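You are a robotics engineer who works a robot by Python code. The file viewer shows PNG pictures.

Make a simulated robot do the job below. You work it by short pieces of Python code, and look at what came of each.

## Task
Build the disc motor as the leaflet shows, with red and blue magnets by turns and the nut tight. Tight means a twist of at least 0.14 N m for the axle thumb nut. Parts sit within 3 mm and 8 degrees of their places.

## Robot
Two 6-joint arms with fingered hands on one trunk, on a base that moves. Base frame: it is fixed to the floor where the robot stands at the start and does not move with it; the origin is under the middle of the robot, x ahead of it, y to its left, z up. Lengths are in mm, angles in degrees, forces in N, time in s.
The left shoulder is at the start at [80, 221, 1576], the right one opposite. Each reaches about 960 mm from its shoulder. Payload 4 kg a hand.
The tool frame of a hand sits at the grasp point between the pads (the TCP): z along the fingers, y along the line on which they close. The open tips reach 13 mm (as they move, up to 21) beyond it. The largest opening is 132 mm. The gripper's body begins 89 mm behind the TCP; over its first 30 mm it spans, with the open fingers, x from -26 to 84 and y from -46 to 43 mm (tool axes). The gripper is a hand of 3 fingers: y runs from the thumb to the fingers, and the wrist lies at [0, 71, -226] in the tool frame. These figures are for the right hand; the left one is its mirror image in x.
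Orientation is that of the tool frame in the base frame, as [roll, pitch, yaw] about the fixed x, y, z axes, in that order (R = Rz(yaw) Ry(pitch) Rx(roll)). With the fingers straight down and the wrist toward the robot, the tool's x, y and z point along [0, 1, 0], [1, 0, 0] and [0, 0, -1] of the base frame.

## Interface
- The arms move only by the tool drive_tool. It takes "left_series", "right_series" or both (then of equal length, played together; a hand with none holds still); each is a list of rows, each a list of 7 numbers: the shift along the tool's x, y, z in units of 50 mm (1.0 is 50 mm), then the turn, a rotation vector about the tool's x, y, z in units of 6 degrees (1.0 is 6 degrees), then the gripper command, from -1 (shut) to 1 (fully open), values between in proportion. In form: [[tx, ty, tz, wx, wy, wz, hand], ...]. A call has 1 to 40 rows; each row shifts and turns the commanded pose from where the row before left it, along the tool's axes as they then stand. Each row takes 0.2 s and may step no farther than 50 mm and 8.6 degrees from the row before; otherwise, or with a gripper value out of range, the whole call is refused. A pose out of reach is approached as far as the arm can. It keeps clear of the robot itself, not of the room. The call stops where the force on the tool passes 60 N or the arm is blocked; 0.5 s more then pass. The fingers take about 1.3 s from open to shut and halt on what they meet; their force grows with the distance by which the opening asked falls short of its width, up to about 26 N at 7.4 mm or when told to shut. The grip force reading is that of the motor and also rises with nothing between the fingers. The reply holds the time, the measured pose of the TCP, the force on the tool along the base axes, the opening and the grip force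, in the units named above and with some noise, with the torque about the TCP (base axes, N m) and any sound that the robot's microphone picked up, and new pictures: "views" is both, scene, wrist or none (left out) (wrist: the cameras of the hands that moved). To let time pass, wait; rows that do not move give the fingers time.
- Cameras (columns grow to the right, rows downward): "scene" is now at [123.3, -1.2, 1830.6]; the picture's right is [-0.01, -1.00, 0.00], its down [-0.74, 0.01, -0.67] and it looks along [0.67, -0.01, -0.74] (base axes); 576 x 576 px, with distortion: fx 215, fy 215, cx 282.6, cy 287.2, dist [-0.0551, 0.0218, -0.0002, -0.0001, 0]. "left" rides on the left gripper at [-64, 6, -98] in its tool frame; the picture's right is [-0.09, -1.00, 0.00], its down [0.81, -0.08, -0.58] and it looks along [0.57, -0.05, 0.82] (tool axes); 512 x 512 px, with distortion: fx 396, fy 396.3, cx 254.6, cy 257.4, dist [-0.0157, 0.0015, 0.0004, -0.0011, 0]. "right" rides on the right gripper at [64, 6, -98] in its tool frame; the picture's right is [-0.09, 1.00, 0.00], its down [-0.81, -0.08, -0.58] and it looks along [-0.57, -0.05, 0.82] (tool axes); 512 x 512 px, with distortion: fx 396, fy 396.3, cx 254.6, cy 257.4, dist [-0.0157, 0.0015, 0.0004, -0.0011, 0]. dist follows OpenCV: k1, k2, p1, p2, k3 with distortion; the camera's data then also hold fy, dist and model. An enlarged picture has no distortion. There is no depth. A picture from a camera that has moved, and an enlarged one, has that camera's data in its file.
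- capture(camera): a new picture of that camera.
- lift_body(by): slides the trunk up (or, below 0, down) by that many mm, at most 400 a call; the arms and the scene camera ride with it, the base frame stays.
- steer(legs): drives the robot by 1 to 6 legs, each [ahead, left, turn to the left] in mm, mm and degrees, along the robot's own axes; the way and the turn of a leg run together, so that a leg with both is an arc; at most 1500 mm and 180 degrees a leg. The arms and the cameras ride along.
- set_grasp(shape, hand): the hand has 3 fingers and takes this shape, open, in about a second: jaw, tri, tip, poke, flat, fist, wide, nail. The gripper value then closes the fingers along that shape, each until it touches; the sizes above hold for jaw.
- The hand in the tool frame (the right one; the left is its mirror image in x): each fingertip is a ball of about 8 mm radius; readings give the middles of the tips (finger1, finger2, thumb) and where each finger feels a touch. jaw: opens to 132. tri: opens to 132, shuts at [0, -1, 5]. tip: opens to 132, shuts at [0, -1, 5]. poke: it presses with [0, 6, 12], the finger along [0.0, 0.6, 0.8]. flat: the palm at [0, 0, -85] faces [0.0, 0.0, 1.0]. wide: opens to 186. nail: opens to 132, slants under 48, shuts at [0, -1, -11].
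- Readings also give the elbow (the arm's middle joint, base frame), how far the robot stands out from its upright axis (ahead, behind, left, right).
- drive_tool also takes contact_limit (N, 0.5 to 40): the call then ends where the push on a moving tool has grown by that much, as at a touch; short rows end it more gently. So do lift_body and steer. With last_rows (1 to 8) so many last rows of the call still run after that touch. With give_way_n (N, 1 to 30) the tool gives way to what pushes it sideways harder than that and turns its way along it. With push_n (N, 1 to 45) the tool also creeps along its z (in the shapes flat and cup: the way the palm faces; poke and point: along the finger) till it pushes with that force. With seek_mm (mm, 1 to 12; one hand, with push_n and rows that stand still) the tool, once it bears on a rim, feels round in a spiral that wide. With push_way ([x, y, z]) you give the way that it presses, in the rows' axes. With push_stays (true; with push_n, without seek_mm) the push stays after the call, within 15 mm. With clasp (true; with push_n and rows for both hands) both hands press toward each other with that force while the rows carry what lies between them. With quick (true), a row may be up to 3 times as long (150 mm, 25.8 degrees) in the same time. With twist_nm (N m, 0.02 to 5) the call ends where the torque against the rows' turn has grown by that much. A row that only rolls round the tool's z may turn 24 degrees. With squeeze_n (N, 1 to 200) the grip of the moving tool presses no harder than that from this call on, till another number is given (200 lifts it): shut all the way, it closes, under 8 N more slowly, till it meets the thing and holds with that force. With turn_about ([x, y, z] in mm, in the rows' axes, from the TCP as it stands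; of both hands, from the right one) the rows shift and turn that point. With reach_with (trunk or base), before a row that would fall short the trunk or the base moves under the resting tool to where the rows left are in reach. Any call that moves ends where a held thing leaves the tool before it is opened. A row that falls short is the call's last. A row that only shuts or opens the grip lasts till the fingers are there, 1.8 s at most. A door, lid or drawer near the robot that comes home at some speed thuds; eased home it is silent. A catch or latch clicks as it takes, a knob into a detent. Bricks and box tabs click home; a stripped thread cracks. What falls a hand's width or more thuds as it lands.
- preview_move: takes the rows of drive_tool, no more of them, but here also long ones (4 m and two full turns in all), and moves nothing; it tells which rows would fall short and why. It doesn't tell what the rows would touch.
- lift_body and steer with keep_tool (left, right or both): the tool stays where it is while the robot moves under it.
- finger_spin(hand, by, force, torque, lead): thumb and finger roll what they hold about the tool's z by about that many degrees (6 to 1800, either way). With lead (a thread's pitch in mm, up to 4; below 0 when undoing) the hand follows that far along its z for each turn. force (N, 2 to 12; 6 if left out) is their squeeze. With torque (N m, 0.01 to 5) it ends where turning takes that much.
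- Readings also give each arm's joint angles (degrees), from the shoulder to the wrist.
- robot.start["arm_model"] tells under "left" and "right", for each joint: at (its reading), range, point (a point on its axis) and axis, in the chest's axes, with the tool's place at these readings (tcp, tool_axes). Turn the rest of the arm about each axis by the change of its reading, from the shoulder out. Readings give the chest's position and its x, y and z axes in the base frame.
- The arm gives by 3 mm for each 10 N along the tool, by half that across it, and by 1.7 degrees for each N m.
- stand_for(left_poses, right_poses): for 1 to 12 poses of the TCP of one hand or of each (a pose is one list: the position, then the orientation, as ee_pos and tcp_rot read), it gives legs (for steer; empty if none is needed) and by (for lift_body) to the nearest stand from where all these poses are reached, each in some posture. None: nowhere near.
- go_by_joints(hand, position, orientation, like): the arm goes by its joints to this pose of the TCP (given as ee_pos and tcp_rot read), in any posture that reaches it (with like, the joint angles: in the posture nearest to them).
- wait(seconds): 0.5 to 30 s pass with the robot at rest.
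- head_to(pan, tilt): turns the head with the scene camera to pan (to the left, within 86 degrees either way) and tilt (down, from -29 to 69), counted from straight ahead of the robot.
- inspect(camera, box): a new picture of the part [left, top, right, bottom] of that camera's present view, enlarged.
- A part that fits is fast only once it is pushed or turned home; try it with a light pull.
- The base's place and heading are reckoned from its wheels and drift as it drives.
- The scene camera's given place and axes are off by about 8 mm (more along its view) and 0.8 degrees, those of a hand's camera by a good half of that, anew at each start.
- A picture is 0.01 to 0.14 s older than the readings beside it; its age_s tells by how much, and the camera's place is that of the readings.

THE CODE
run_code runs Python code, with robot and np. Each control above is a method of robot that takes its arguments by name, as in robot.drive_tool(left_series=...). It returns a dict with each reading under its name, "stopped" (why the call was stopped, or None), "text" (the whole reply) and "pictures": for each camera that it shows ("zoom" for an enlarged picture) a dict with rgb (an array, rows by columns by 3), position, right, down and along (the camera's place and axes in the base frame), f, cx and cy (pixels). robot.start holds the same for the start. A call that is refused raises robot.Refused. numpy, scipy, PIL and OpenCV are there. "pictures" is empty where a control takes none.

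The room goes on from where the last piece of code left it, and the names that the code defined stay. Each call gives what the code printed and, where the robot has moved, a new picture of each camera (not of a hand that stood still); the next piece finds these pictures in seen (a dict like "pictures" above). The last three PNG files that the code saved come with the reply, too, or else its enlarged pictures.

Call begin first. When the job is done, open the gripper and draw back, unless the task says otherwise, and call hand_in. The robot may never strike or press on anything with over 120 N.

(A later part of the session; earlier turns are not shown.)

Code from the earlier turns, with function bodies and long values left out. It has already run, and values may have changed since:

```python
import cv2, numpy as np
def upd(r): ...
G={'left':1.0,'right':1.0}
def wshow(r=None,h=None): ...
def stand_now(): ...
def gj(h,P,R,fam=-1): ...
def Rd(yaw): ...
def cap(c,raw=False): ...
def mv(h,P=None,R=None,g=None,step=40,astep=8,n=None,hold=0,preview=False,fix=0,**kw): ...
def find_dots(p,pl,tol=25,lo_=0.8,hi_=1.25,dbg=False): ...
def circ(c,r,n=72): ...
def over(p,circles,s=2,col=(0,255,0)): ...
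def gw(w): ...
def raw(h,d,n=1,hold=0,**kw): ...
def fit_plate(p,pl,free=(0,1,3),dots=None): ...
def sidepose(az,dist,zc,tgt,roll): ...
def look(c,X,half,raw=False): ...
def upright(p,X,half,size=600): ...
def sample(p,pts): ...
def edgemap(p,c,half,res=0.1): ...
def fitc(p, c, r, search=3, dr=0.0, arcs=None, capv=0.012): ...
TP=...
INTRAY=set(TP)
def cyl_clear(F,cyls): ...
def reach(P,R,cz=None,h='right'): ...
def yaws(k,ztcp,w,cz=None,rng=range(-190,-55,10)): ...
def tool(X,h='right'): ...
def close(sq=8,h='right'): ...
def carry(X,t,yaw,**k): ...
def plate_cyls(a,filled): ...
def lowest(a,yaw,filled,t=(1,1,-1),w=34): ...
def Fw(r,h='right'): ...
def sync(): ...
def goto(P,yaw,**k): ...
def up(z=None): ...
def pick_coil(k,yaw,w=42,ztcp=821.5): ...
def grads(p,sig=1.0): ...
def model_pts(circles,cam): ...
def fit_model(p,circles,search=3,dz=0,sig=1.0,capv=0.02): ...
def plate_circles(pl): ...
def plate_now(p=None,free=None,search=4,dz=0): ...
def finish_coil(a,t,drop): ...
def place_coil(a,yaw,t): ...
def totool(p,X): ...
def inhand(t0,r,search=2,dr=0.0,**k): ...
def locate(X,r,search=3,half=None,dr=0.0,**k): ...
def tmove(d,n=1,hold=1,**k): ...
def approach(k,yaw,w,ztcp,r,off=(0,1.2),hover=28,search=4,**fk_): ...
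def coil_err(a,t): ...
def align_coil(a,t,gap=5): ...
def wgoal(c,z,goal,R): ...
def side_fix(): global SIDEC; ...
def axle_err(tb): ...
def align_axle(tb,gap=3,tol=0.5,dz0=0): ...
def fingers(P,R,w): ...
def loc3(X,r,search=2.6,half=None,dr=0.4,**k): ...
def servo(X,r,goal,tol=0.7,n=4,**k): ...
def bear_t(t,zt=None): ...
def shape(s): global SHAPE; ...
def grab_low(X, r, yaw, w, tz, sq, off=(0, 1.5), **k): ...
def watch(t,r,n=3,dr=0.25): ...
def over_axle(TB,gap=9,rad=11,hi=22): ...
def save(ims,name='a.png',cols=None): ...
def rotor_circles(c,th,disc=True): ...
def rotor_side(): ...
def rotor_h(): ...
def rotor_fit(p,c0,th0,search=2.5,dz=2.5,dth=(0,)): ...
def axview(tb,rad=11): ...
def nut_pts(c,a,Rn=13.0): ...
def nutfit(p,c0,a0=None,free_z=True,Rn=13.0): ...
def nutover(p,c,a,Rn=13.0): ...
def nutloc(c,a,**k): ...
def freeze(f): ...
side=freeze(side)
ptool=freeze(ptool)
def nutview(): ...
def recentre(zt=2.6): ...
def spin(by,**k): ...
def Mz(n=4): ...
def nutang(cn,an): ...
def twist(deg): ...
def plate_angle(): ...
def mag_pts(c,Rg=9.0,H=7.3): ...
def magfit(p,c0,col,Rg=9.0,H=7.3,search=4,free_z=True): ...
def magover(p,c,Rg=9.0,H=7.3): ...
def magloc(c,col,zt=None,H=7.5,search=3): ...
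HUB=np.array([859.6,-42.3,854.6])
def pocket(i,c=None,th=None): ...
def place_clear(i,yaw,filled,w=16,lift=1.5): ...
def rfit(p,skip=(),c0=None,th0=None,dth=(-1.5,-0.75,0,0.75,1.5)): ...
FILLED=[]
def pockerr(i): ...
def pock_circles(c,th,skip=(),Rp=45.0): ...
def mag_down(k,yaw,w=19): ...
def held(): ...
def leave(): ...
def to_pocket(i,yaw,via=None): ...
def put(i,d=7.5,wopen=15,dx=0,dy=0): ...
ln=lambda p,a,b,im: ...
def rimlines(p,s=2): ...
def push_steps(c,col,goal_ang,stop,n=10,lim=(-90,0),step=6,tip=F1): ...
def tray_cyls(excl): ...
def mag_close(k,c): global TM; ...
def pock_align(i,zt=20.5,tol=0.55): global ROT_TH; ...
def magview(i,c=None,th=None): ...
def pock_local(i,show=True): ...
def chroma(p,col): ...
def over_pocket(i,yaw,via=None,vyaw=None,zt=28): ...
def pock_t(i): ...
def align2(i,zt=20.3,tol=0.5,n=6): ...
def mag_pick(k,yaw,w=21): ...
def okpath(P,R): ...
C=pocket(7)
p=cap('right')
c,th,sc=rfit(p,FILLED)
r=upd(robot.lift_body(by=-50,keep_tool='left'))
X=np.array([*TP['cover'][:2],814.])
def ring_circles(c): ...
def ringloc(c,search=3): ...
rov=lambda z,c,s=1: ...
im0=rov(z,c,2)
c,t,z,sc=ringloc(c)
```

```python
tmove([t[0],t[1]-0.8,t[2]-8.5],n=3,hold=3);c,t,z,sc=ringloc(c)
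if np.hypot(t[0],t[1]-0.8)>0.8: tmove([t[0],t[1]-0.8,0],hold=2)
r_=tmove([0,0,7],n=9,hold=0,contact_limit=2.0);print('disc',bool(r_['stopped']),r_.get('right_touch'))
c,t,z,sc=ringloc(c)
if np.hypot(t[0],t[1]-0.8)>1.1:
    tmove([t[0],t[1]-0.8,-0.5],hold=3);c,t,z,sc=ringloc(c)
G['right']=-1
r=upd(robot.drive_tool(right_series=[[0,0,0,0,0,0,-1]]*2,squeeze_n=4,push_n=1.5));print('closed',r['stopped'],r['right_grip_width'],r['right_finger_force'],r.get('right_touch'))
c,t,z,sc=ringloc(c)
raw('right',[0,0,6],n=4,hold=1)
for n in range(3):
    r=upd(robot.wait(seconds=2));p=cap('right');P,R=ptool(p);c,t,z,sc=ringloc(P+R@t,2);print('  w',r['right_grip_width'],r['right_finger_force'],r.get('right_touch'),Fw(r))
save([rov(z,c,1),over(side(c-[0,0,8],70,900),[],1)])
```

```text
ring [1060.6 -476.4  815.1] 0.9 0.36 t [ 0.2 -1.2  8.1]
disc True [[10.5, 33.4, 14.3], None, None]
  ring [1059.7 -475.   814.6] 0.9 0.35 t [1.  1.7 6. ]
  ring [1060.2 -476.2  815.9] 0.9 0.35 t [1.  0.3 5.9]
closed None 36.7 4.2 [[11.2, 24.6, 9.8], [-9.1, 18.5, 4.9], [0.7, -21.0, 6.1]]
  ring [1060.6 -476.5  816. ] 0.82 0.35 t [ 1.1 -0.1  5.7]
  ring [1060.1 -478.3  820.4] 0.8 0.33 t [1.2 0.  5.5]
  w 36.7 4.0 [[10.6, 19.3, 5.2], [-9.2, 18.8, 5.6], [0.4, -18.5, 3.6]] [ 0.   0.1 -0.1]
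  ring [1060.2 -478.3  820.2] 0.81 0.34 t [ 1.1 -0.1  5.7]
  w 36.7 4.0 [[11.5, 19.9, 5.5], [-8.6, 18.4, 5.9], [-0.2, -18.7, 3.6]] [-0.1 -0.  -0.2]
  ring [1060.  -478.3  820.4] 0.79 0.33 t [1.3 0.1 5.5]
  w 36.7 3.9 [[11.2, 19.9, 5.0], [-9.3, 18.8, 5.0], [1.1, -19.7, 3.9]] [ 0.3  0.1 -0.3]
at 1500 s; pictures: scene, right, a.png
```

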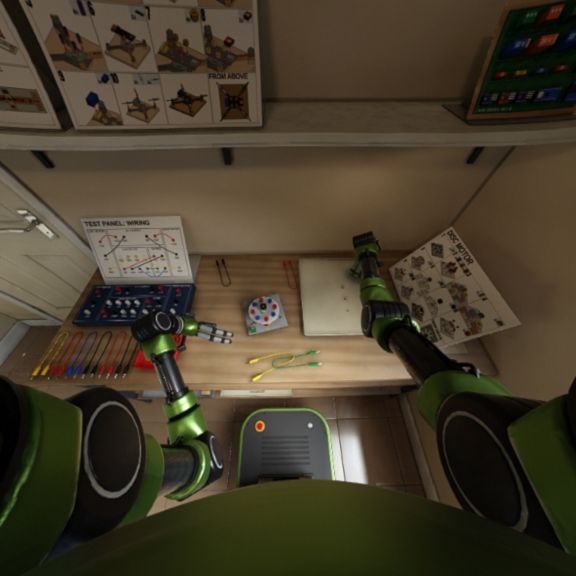

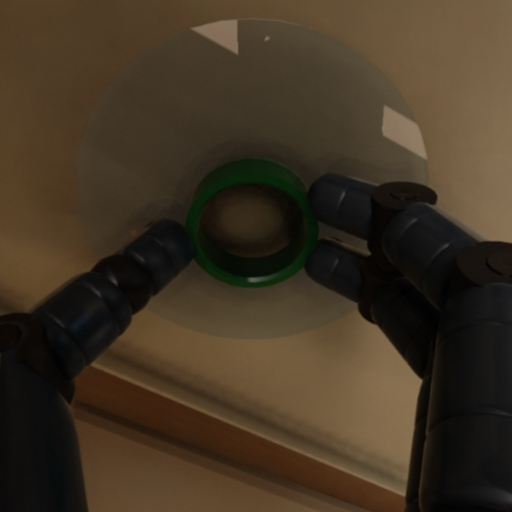

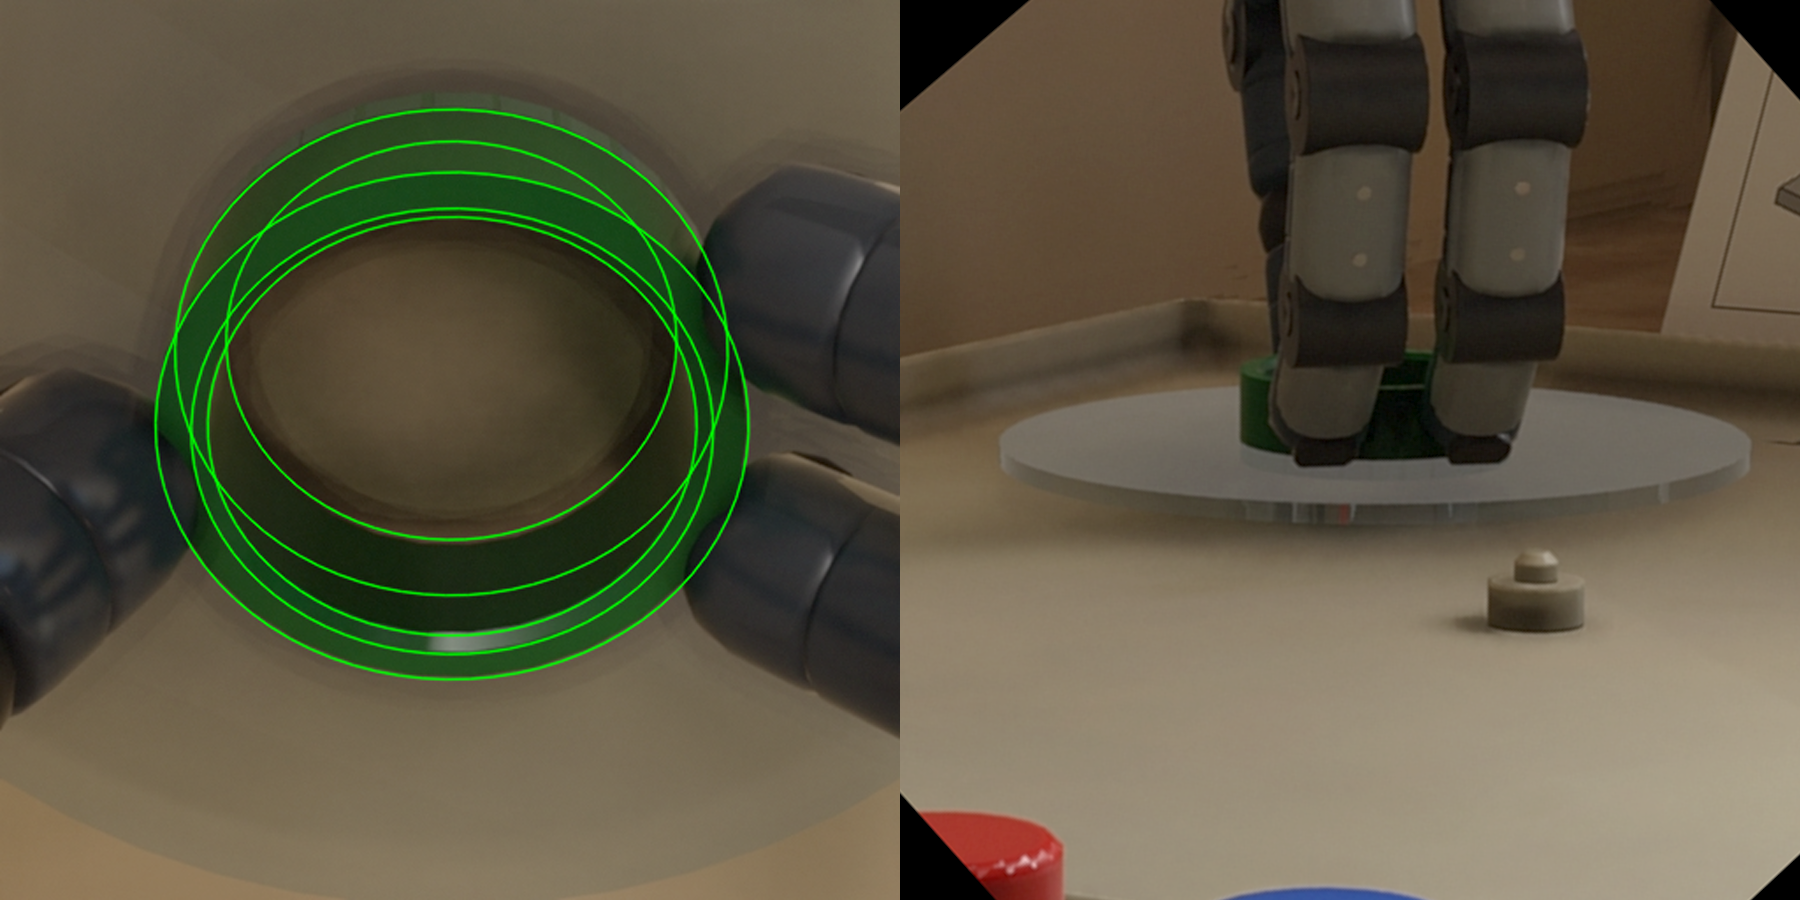

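```python
TC=np.array([1.2,0,5.6]);TCB=TC+[0,0,14];INTRAY.discard('cover')
raw('right',[0,0,50],n=6);goto([950,-280,915],-135,step=15)
R=Rd(-138);NT=np.array([*HUB[:2],872.8]);goto(NT+[0,0,25]-R@TCB,-138,step=15);assert held()
mv('right',NT+[0,0,4]-R@TCB,R,step=5,hold=3)
def coverview(show=True):
    p=cap('right');P,R=ptool(p);c,t,z,sc=ringloc(P+R@TC,2)
    cr,th,s=rfit(p,range(8),dth=(-1,0,1));tr=totool(p,cr);print('  rotor',cr,round(th,1),round(s,2),'tool',tr,'err',(tr-t)[:2],'gap to hub',round(tr[2]-t[2]-14,1))
    if show:
        sv=side(HUB+[0,0,8],32,900);zz=look('right',c-[0,0,8],40)
        save([over(sv,[],1),over(zz,[(c,21),(cr,17)],2)])
    return tr-t
e=coverview()
```

```text
ring [858.3 -41.2 891.8] 0.86 0.34 t [ 1.1 -0.1  5.8]
  rotor [861.8 -39.6 854.2] 13.3 0.52 tool [-2.4 -1.1 43.5] err [-3.5 -1. ] gap to hub 23.7
at 1512 s; pictures: scene, right, a.png
```

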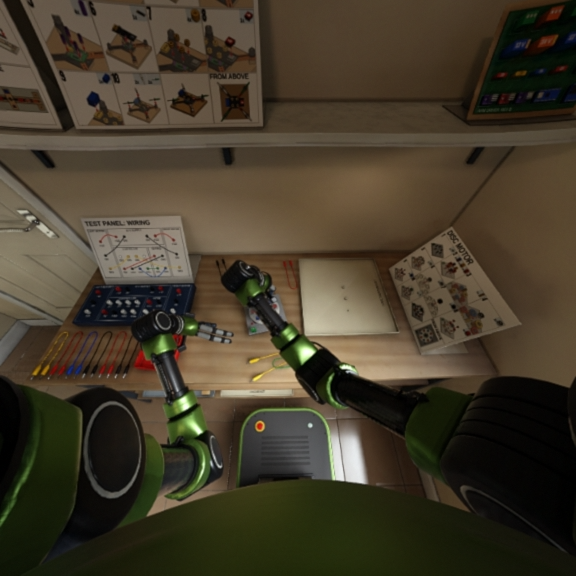

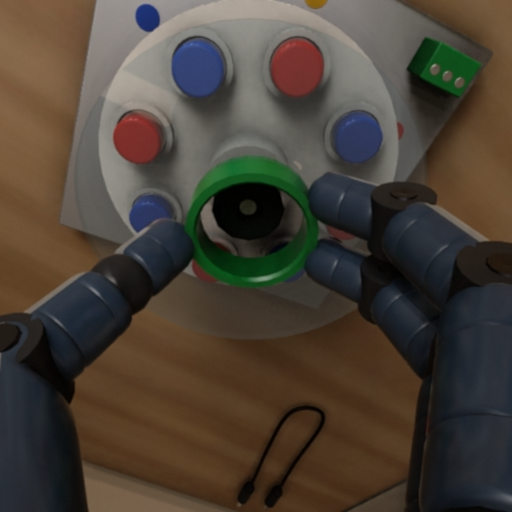

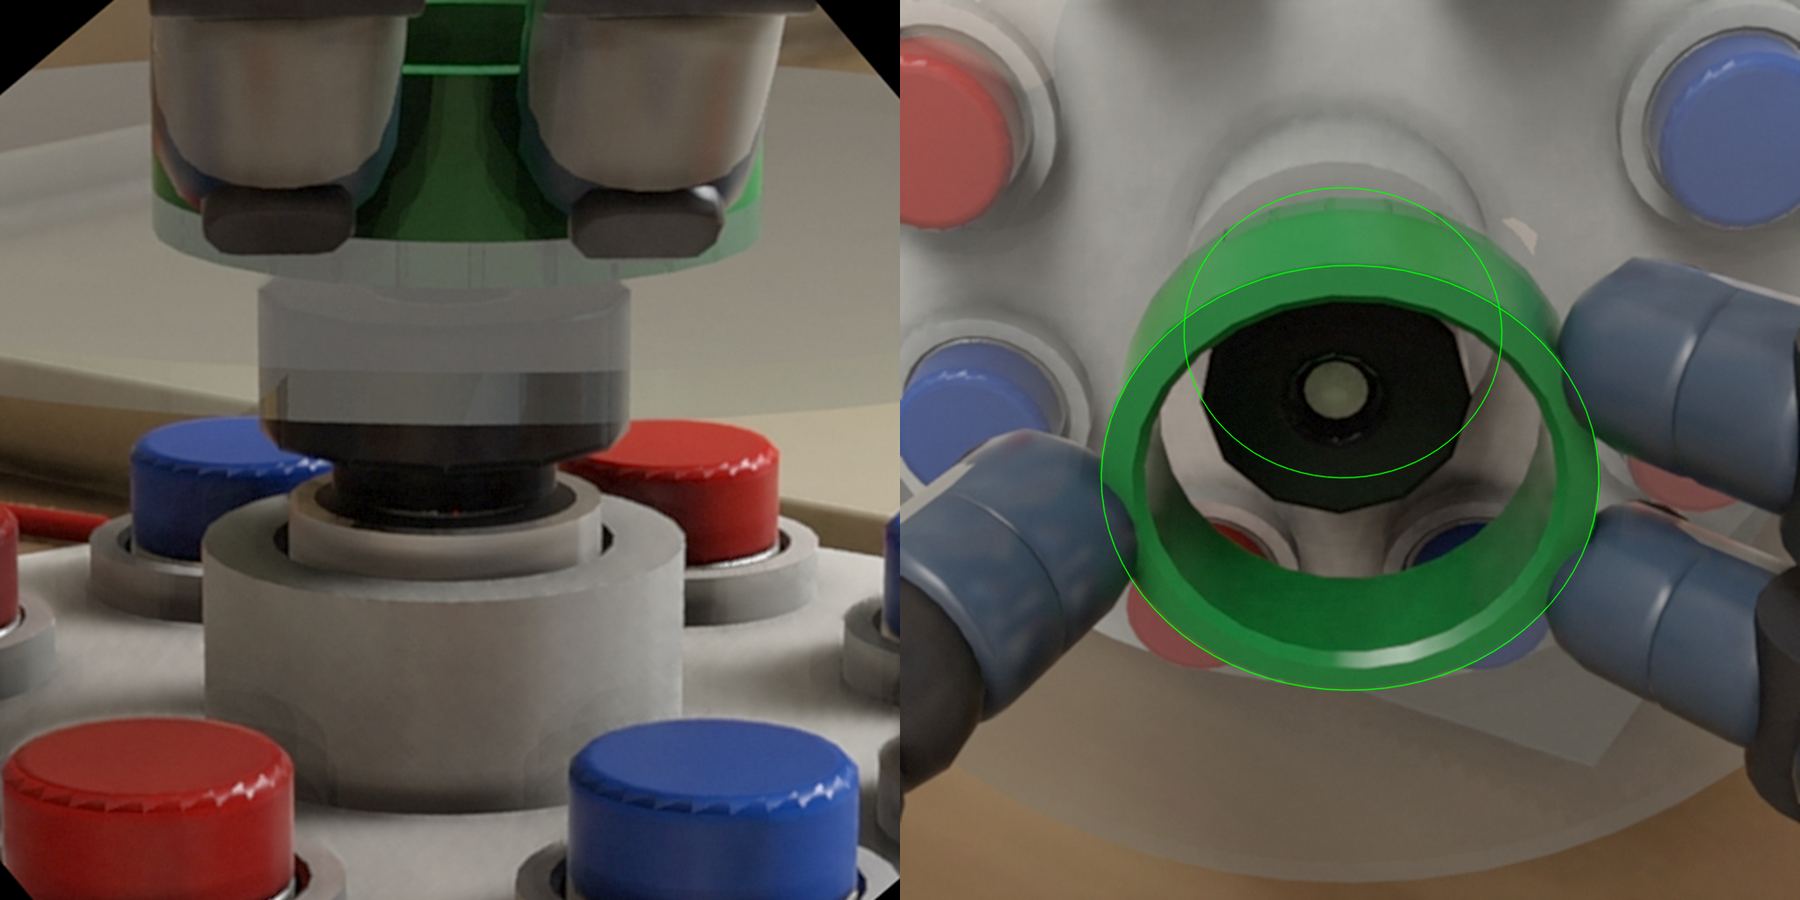

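```python
def coverview(show=True):
    p=cap('right');P,R=ptool(p);c,t,z,sc=ringloc(P+R@TC,2)
    A=np.array([*HUB[:2],871.9]);za=look('right',A,14);ca,rr,s=fitc(za,A,2.9,search=3.5);ta=totool(za,ca);print('  axle tip',ca,round(s,2),'tool',ta,'err',(ta-t)[:2],'gap to hub',round(ta[2]+16.6-t[2]-14,1))
    if show:
        sv=side(HUB+[0,0,8],32,900);zz=look('right',c-[0,0,8],32)
        save([over(sv,[],1),over(zz,[(c,21),(ca,2.9)],2)])
    return ta-t
e=coverview(False)
r=tmove([-0.9,e[1],17],n=8,hold=3,contact_limit=1.5);print(r['stopped'])
e=coverview()
```

```text
ring [858.3 -41.3 891.9] 0.86 0.33 t [ 1.2 -0.1  5.7]
  axle tip [859.3 -42.2 871.9] 1.0 tool [ 1.1 -1.4 25.7] err [-0.1 -1.3] gap to hub 22.6
None
  ring [859.3 -42.9 874.1] 0.83 0.36 t [ 1.5 -0.   5.6]
  axle tip [858.9 -42.5 871.9] 1.0 tool [1.5 0.5 7.8] err [0.  0.5] gap to hub 4.8
at 1514 s; pictures: scene, right, a.png
```

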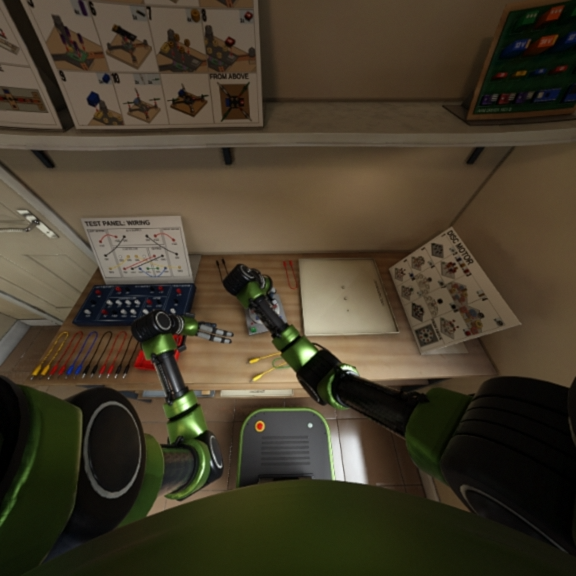

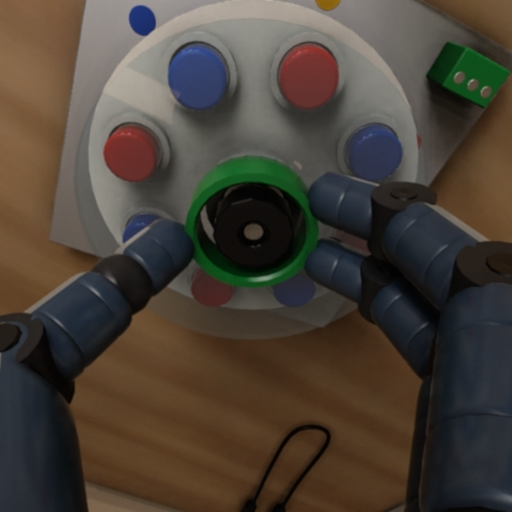

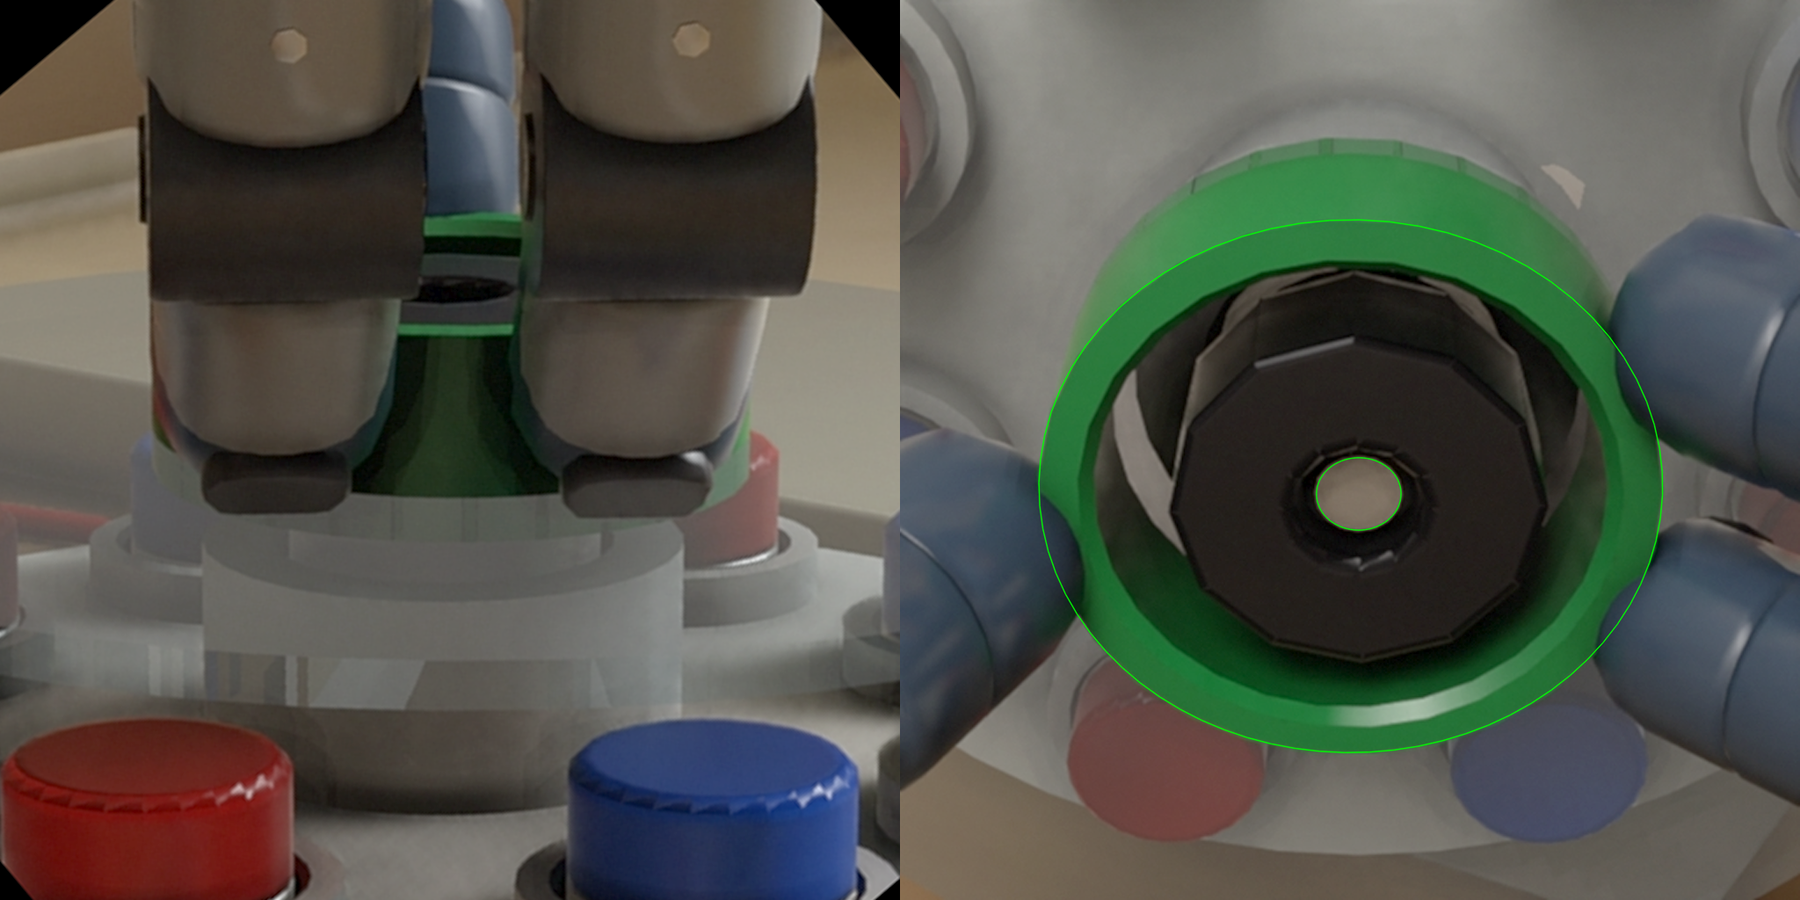

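```python
r=tmove([-0.5,0.5,2.8],n=3,hold=3,contact_limit=1.5);print(r['stopped'])
e=coverview()
```

```text
None
  ring [860.3 -41.8 872.3] 0.82 0.36 t [ 1.4 -0.   5.6]
  axle tip [860.1 -42.3 871.9] 1.0 tool [ 1.9 -0.3  6. ] err [ 0.5 -0.2] gap to hub 3.0
at 1516 s; pictures: scene, a.png
```

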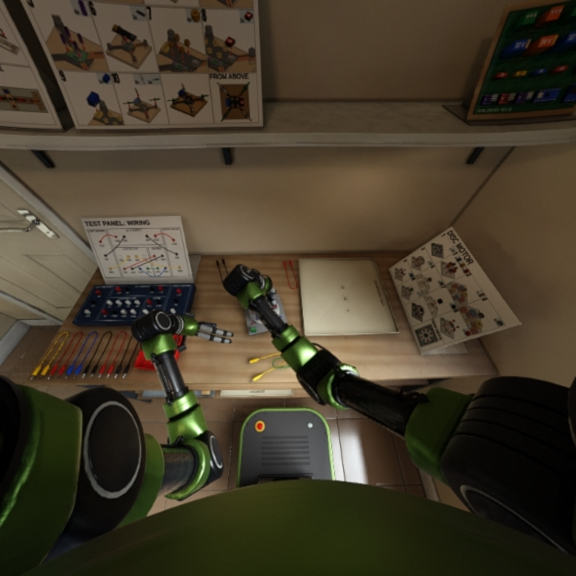

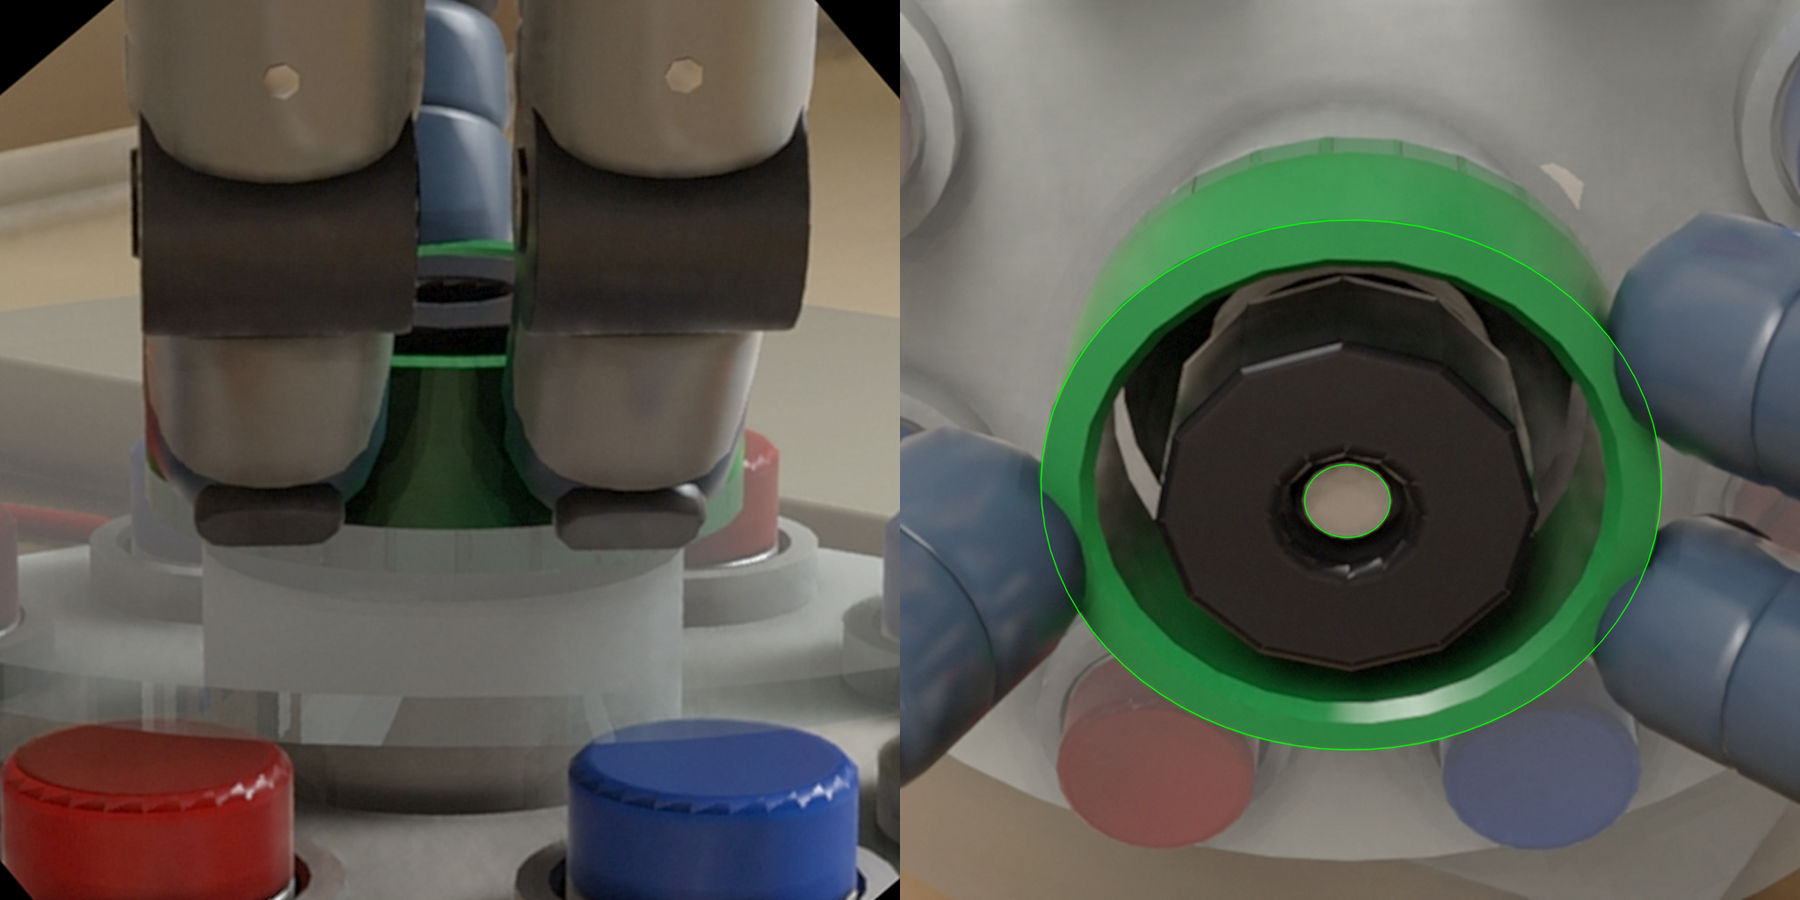

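```python
r=tmove([0,-0.1,8],n=14,hold=1,contact_limit=1.5);print(r['stopped'],Fw(r),r.get('sound'),r.get('right_touch'))
e=coverview()
```

```text
stopped in row 14 (right hand): the force on the tool changed by as much as was asked; the commanded pose now lies on the row's line, as far along as the tool got [-1.  -0.4  0.6] None [[12.0, 22.6, 6.9], [-9.0, 18.9, 5.3], [2.1, -20.5, 4.8]]
  ring [859.9 -42.9 865.5] 0.82 0.39 t [ 1.4 -0.2  5.6]
  axle tip [858.8 -44.  871.9] 1.0 tool [ 2.8 -0.3 -0.8] err [ 1.5 -0.1] gap to hub -3.8
at 1519 s; pictures: scene, right, a.png
```

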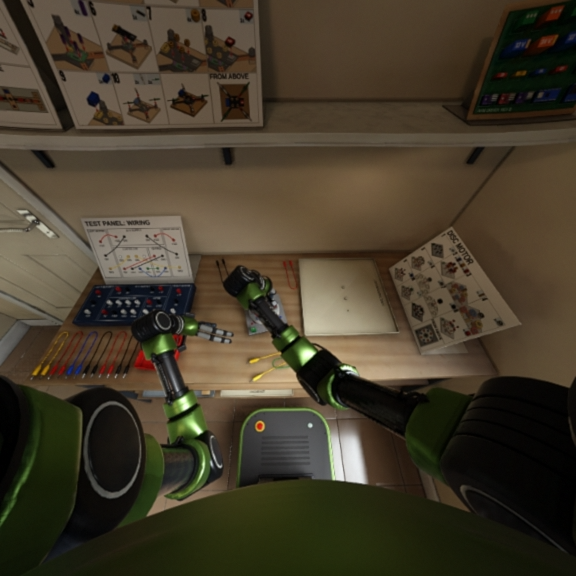

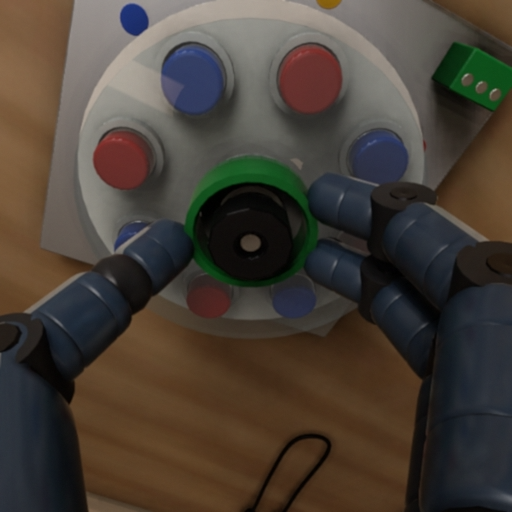

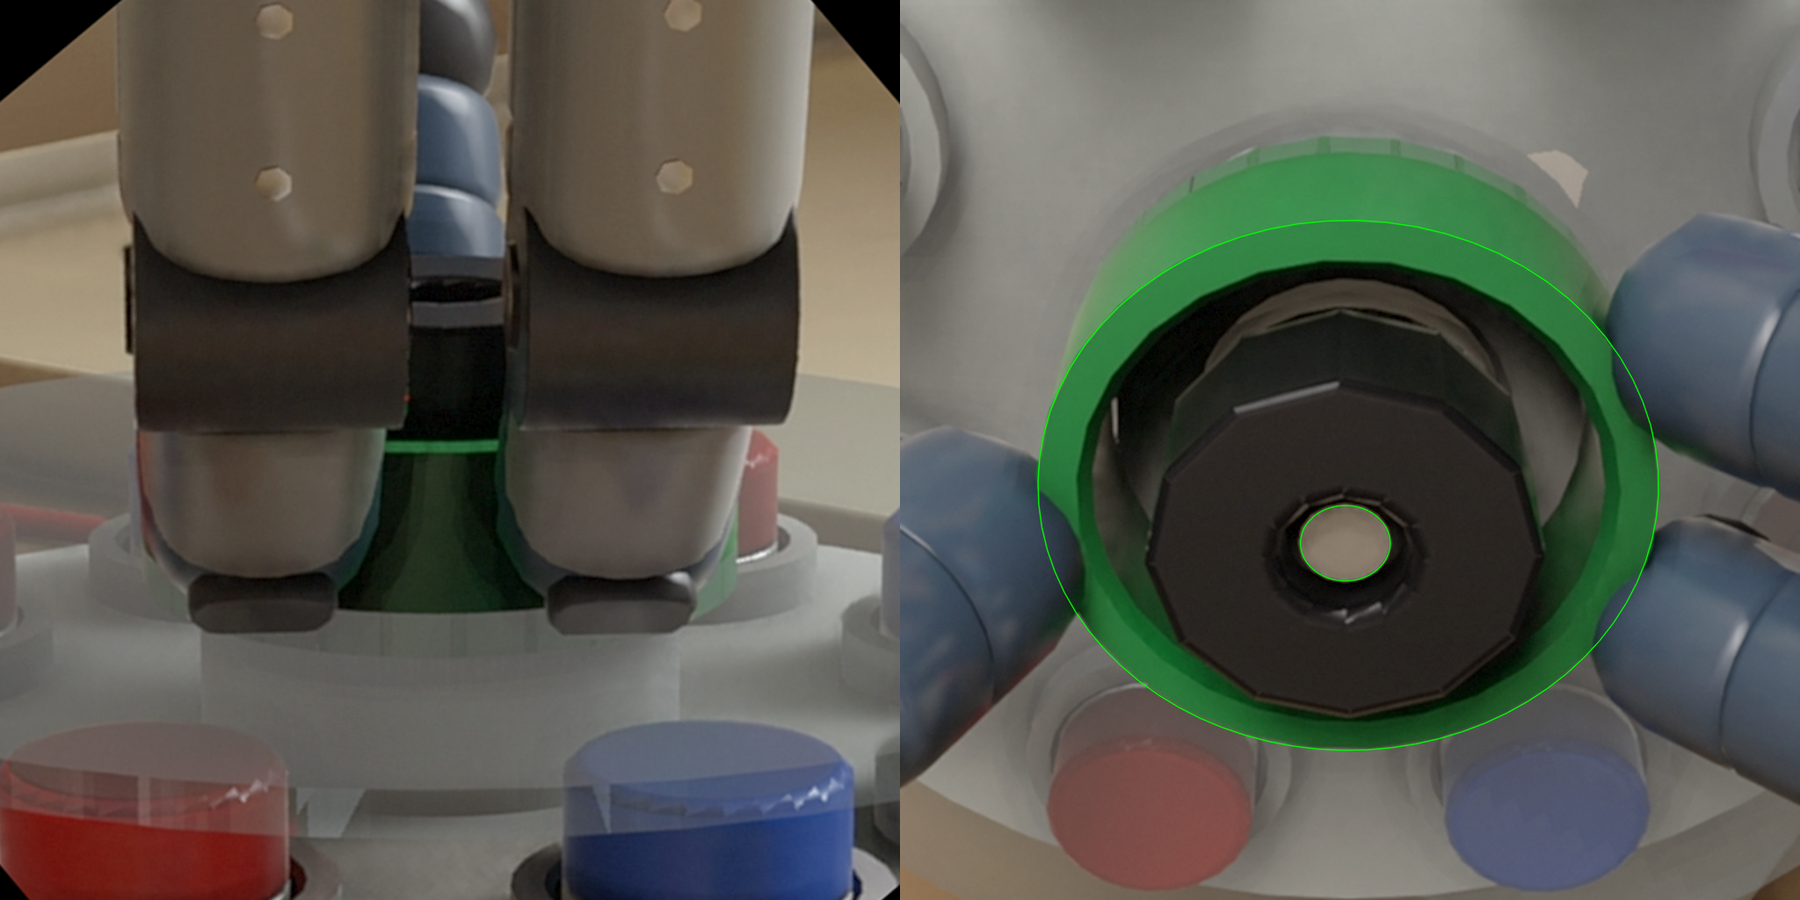

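```python
r=mv('right',g=gw(52),n=1,hold=2);print(r['right_grip_width'],r.get('sound'),r.get('right_touch'))
raw('right',[0,0,55],n=5,hold=2)
c,t,z,sc=ringloc(np.array([*HUB[:2],865.5]))
save([over(side(HUB-[0,0,8],68,1000),[],1),over(look('right',HUB,75),[],2)])
save([over(side(HUB+[0,0,4],32,900),[],1),over(side(pocket(2)+[0,0,8],22,900),[],1)],'b.png')
```

```text
52.5 None [[13.4, 35.5, 14.2], None, None]
  ring [860.5 -41.4 865.7] 0.89 0.35 t [ 2.6 -0.9 59.2]
at 1522 s; pictures: scene, right, a.png, b.png
```

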